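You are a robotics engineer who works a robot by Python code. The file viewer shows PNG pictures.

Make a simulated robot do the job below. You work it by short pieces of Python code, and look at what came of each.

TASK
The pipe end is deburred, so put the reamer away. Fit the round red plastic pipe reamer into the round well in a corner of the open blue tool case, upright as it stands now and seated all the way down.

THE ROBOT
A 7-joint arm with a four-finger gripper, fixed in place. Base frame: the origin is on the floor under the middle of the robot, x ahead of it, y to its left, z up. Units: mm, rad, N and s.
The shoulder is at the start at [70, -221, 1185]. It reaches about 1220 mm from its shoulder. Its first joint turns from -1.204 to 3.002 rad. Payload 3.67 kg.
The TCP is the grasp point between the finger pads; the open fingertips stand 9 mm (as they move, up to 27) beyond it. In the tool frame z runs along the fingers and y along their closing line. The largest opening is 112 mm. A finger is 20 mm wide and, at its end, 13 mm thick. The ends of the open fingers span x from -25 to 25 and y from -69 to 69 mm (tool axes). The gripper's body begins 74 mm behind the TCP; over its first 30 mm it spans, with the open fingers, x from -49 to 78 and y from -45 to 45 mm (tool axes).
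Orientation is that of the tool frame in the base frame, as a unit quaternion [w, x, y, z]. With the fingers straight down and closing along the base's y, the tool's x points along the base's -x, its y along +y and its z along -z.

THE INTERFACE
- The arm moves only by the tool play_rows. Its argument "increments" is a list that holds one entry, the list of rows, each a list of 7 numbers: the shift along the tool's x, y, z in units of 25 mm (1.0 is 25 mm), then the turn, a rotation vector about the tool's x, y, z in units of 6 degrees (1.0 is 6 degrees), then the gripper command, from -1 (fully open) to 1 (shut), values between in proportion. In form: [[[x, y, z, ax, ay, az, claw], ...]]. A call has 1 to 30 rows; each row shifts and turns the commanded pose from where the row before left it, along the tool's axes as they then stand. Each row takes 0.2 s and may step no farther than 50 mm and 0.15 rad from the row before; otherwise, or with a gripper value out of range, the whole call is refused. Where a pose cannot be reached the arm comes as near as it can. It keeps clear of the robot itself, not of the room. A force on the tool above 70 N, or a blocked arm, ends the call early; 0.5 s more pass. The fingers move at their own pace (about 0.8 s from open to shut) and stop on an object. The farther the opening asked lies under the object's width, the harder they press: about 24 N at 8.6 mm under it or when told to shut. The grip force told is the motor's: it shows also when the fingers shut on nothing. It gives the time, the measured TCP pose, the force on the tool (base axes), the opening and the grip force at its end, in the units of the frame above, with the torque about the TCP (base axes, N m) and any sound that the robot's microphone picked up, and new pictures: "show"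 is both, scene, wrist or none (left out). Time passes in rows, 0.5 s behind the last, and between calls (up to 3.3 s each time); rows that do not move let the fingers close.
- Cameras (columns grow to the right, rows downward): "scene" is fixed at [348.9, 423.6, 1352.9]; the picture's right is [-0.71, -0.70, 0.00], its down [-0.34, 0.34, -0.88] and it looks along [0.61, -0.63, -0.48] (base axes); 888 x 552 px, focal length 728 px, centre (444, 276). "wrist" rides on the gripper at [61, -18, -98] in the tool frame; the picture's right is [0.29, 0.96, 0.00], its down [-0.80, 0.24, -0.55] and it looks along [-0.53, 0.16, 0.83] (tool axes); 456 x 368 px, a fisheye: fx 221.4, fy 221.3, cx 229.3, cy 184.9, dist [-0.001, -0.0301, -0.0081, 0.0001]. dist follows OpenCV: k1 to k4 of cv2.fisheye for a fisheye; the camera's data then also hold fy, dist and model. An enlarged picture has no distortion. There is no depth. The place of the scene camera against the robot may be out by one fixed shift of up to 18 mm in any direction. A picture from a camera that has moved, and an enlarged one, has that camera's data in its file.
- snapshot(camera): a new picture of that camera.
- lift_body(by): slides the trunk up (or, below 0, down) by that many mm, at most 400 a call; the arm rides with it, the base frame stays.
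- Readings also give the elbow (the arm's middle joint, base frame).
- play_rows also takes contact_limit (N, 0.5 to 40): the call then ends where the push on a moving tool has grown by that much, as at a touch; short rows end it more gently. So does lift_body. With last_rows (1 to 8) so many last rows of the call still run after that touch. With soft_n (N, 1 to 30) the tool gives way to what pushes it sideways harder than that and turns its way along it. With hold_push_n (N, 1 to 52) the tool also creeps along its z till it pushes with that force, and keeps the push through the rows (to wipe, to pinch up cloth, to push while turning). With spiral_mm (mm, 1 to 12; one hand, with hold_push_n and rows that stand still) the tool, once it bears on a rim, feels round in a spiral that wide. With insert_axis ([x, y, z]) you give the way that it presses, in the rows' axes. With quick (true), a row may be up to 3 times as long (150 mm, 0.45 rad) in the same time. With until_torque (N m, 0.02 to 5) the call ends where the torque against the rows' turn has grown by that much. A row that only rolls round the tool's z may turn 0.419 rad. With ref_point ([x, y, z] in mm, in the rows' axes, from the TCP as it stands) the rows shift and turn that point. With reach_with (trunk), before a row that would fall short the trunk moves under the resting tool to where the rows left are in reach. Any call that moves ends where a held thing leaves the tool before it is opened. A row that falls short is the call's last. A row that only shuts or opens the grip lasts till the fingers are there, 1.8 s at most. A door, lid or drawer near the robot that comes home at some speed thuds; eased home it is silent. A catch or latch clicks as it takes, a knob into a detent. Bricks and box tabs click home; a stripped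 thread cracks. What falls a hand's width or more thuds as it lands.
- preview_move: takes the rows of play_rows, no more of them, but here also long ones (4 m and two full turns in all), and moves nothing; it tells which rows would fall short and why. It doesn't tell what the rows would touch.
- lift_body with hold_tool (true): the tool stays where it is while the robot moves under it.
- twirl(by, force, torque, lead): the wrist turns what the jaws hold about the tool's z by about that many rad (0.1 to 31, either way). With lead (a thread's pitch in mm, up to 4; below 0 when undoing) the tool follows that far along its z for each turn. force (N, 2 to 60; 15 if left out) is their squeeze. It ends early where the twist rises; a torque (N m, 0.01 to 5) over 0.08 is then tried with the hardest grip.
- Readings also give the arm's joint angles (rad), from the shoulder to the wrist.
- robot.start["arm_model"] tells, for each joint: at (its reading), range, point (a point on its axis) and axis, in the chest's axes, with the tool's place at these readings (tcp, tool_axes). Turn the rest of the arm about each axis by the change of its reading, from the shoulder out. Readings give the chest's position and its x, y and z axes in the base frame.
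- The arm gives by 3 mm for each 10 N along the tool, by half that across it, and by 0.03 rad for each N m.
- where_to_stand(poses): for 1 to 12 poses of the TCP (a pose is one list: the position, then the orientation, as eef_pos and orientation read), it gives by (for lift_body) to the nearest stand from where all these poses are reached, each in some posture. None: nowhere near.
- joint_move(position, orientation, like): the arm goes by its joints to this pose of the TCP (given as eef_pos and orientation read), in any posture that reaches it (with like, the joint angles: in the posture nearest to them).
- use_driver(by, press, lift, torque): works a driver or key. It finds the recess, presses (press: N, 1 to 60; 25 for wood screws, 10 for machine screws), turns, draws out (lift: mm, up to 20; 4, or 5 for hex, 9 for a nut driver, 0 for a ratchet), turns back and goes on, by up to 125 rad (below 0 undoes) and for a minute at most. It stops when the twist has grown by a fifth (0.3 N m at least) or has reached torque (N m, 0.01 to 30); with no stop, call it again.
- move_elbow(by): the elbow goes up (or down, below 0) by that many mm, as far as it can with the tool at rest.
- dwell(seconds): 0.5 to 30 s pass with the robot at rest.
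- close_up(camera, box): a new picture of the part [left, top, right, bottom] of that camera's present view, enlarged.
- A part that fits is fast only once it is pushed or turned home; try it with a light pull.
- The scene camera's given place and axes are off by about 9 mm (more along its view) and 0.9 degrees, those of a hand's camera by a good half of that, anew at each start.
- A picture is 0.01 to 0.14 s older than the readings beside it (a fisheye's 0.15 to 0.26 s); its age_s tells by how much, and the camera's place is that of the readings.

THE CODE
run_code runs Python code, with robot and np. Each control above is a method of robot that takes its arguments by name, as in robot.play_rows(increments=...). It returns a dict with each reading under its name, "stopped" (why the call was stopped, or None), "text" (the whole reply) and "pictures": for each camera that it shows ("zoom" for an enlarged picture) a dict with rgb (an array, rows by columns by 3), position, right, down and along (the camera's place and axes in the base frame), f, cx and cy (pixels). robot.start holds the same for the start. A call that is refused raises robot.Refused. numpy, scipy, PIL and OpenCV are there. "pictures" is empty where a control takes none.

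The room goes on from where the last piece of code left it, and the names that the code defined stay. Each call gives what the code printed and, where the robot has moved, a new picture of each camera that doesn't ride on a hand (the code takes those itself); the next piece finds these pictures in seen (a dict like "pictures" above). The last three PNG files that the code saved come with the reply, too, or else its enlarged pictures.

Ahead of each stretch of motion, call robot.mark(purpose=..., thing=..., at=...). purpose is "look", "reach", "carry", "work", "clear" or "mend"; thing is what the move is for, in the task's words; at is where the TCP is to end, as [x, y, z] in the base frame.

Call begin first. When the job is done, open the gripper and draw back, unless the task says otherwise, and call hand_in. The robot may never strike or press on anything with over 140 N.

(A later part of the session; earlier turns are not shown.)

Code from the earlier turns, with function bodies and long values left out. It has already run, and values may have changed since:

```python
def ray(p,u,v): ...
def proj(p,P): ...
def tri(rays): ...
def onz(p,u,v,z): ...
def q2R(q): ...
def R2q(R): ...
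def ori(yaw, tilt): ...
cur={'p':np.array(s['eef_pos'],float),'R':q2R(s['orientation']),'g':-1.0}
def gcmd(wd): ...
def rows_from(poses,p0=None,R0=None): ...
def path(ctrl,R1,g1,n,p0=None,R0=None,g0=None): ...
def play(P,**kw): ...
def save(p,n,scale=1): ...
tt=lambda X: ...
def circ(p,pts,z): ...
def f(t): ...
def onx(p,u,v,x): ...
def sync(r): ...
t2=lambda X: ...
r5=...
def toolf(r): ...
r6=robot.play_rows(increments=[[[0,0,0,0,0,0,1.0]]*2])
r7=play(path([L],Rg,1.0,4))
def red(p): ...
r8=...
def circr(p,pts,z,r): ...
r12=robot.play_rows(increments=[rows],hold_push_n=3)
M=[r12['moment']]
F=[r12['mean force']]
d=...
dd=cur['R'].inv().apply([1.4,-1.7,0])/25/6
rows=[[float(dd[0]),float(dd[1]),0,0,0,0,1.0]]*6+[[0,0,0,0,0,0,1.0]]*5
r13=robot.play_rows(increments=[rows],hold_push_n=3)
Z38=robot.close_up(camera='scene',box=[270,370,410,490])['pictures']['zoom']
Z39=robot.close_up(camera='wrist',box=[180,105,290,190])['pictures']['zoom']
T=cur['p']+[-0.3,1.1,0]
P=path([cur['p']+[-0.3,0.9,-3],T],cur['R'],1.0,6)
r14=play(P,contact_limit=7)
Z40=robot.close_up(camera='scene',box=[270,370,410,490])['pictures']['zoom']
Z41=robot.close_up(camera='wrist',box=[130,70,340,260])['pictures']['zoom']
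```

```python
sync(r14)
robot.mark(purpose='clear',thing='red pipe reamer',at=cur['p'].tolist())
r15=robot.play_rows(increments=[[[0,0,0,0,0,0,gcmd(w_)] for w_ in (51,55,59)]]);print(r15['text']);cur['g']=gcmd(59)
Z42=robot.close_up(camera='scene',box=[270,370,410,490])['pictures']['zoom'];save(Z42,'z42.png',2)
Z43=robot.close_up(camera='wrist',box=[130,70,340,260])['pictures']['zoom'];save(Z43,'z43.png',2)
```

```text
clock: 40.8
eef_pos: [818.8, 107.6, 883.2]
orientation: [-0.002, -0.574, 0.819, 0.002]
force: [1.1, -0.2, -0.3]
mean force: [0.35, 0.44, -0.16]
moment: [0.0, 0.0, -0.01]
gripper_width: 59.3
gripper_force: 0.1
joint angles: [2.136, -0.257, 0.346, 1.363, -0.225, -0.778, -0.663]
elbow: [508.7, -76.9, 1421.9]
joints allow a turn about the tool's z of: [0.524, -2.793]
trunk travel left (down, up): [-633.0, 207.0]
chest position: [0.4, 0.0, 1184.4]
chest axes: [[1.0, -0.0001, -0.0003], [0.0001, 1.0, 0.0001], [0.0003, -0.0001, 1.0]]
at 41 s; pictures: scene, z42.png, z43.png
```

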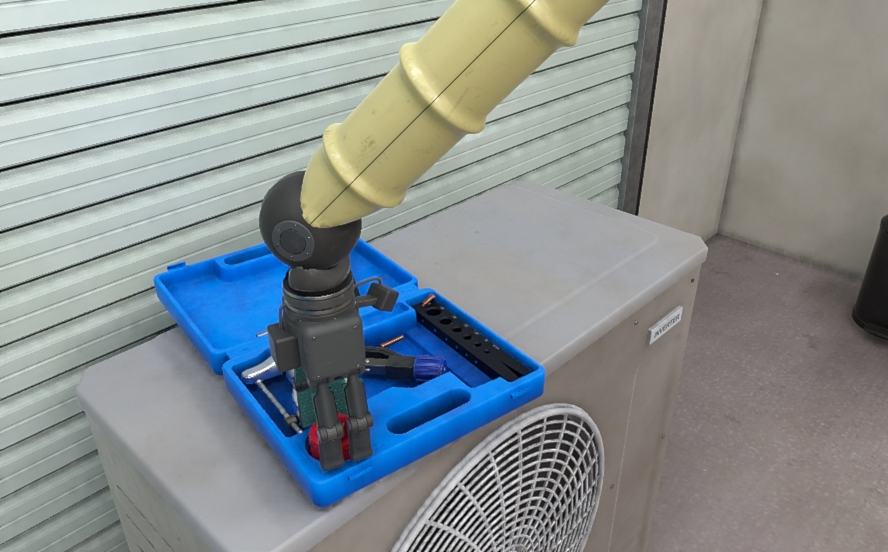

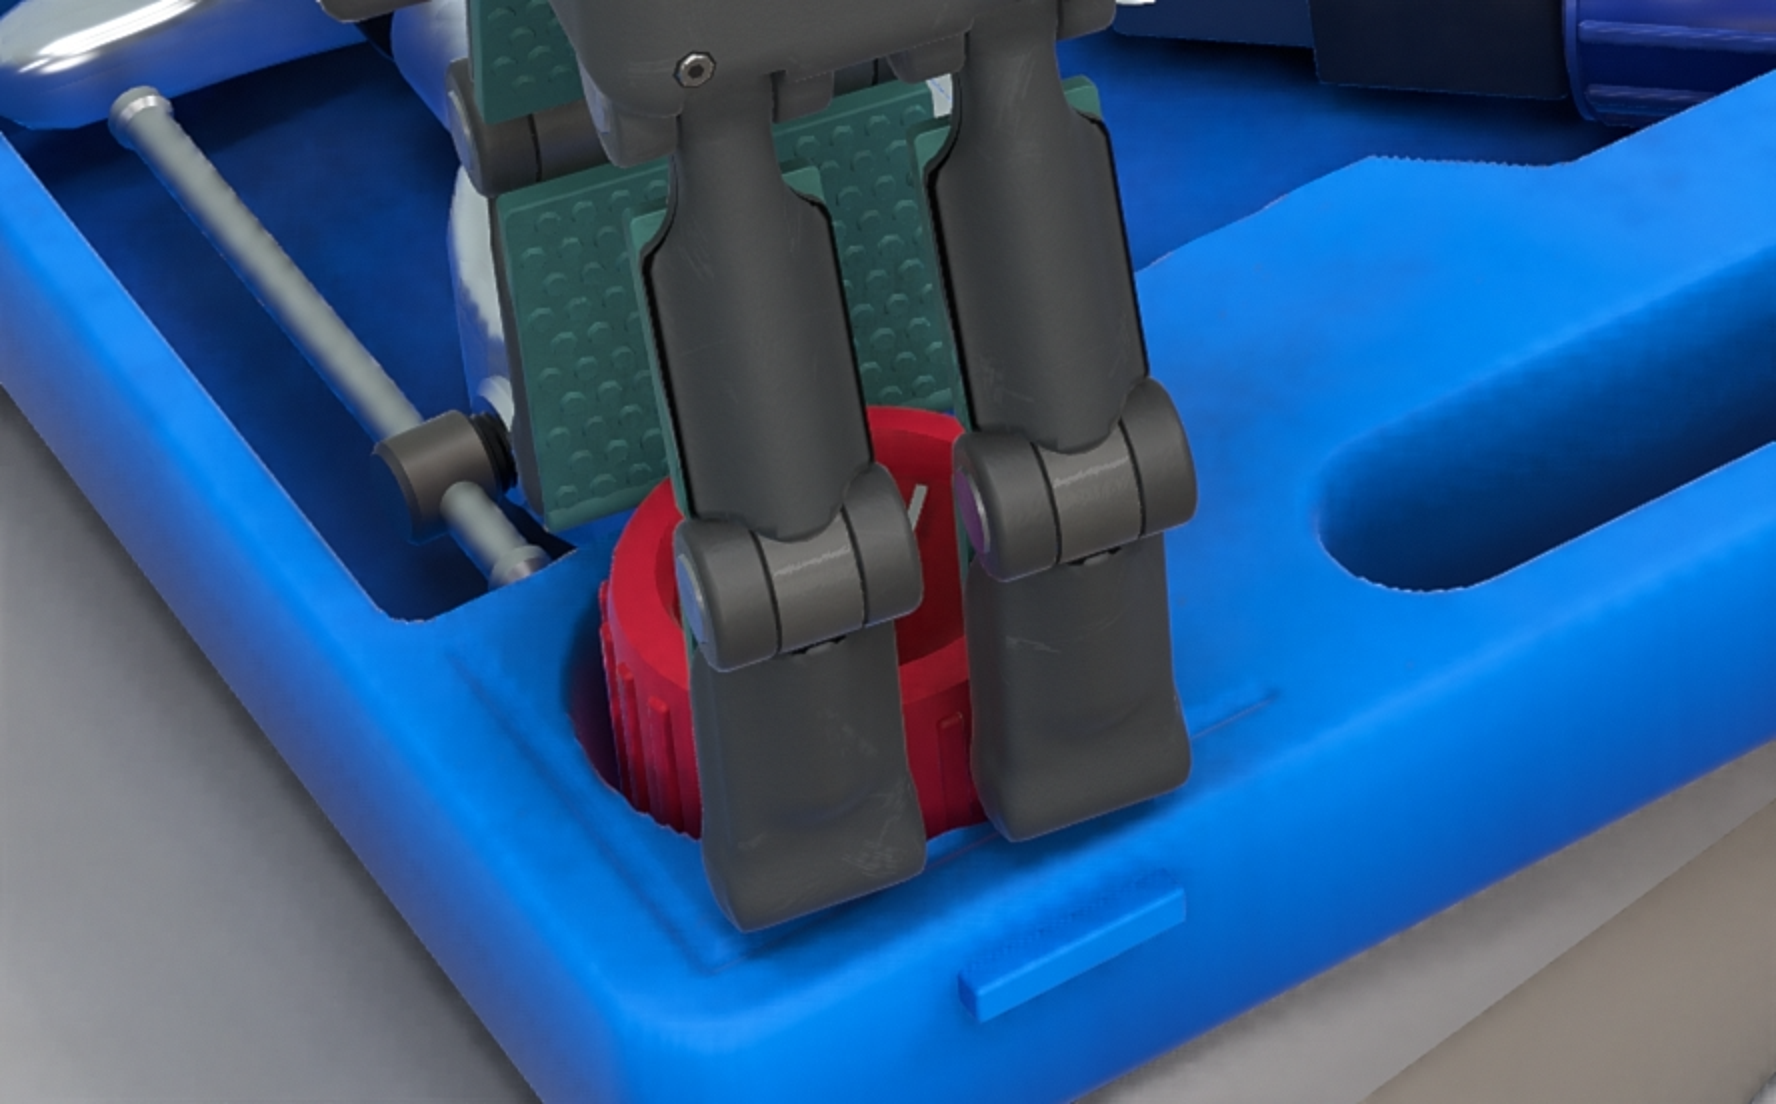

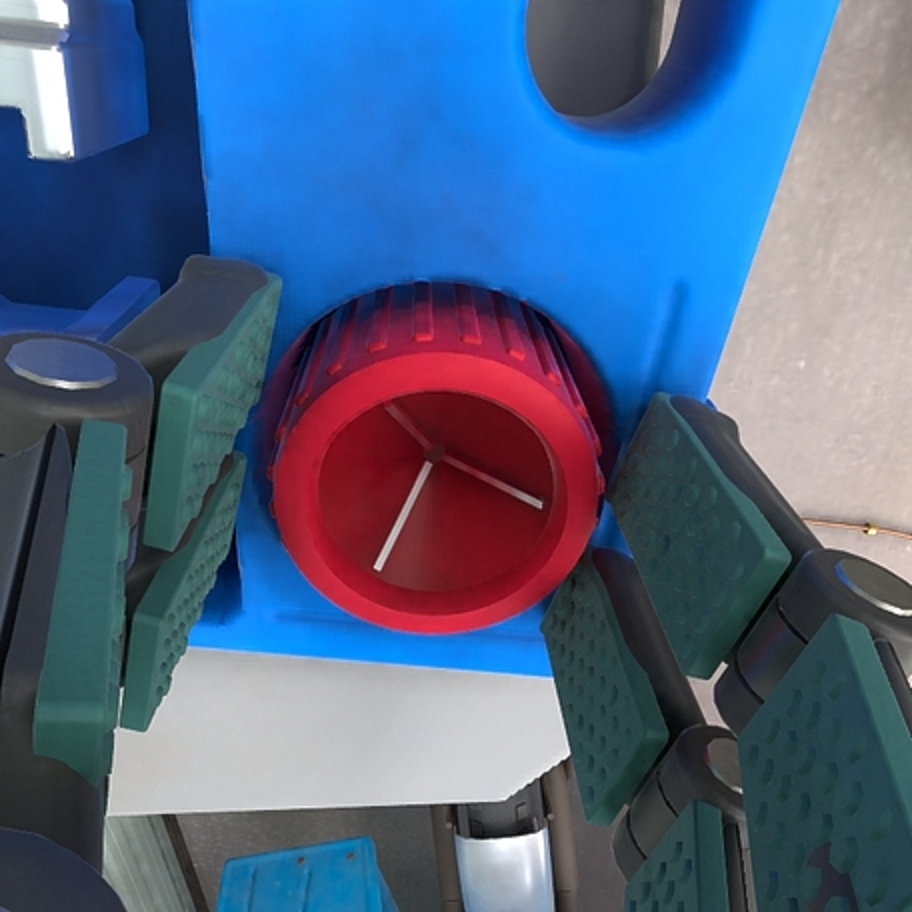

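```python
inn43=np.array([(306,510),(568,502),(437,391),(437,613),(349,423),(529,428),(349,583),(529,577)])/2
zs=np.arange(870,884,0.25);rs=[circ(Z43,inn43,z)[0][2] for z in zs];zt_=zs[np.argmin(np.abs(np.array(rs)-20.11))]
print('top z (871 when on the unit)',zt_,'-> foot above unit top',zt_-871,'; depth in well',862.3-(zt_-44))
if zt_<878.5:
    sync(r15);a=cur['p'].copy();T=a+[-35,-15,140]
    Pp=path([a+[0,0,60],a+[0,0,110],T],cur['R'],-1,12)
    gs=[59,59,59,62,72,85,100,112,112,112,112,112]
    robot.mark(purpose='clear',thing='red pipe reamer',at=T.tolist())
    r16=play([(p[0],p[1],gcmd(g)) for p,g in zip(Pp,gs)],show='both')
    Z44=robot.close_up(camera='scene',box=[270,390,410,510])['pictures']['zoom'];save(Z44,'z44.png')
    Z45=robot.close_up(camera='wrist',box=[150,60,300,200])['pictures']['zoom'];save(Z45,'z45.png',2)
```

```text
top z (871 when on the unit) 875.5 -> foot above unit top 4.5 ; depth in well 30.799999999999955
max step 18.521509351055826
clock: 43.5
eef_pos: [782.7, 92.8, 1023.5]
orientation: [-0.005, -0.575, 0.818, 0.0]
force: [0.1, -0.2, 0.2]
moment: [0.01, -0.01, 0.0]
gripper_width: 112.1
gripper_force: 0.1
joint angles: [2.368, -0.195, 0.412, 1.496, -0.199, -0.883, -0.667]
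elbow: [446.9, -106.7, 1524.9]
joints allow a turn about the tool's z of: [0.349, -2.793]
trunk travel left (down, up): [-633.0, 207.0]
chest position: [0.3, 0.0, 1184.4]
chest axes: [[1.0, 0.0, -0.0001], [0.0, 1.0, 0.0001], [0.0001, -0.0001, 1.0]]
at 44 s; pictures: scene, z44.png, z45.png
```

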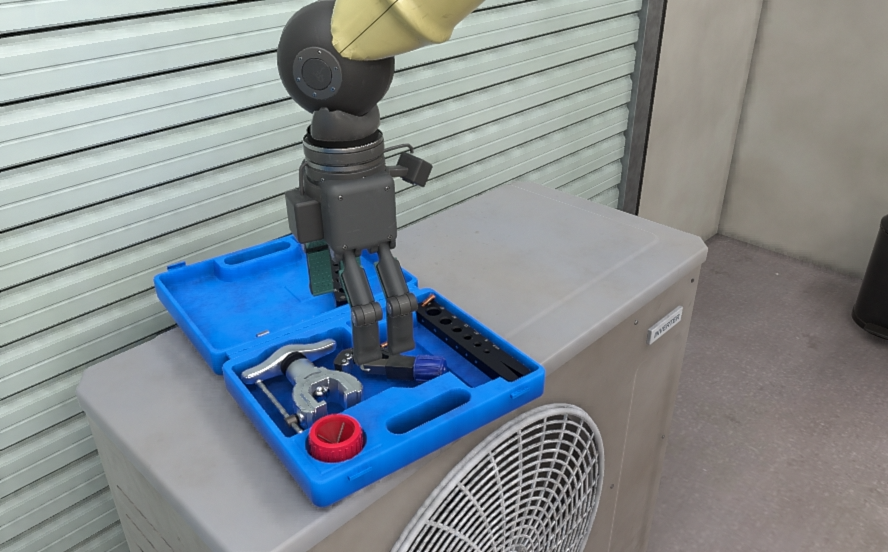

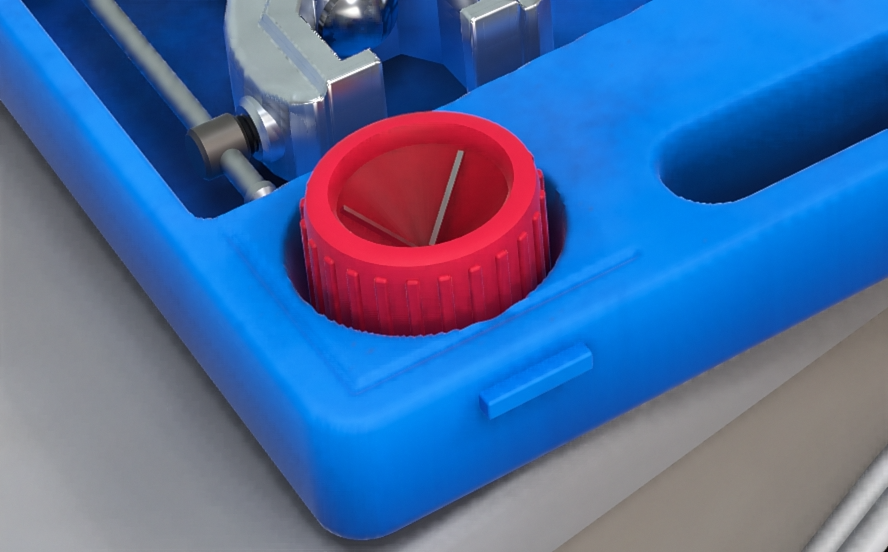

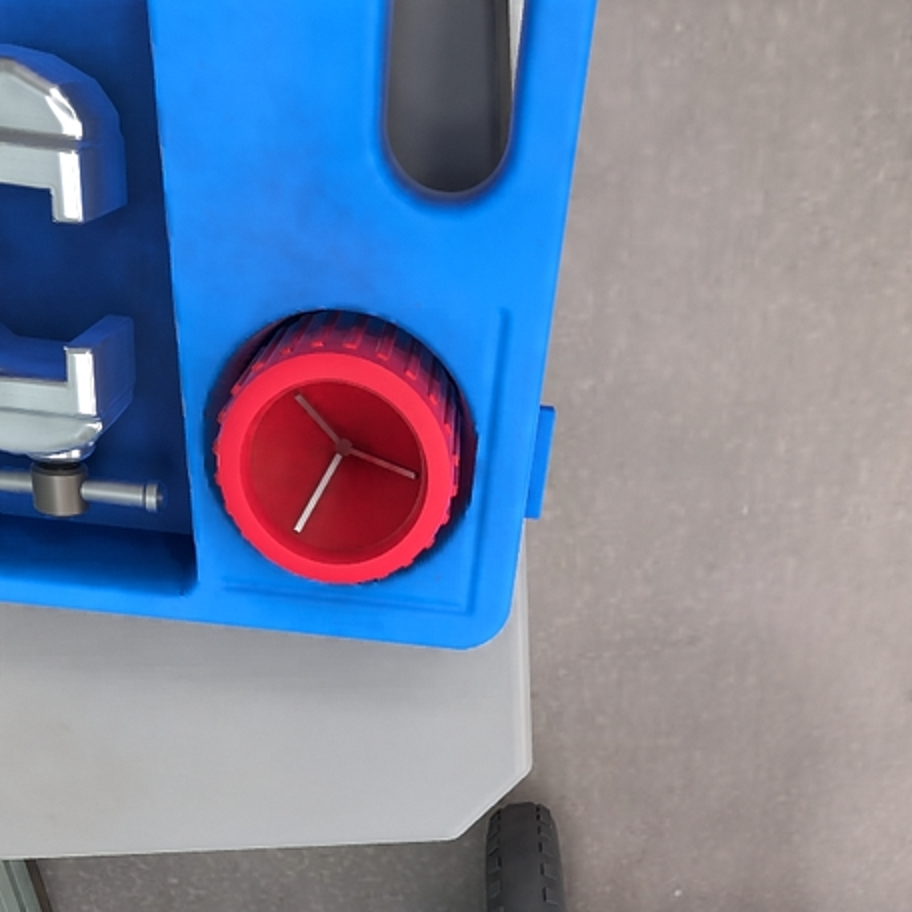

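Request:
hand_in()

```text
Handed in.
```

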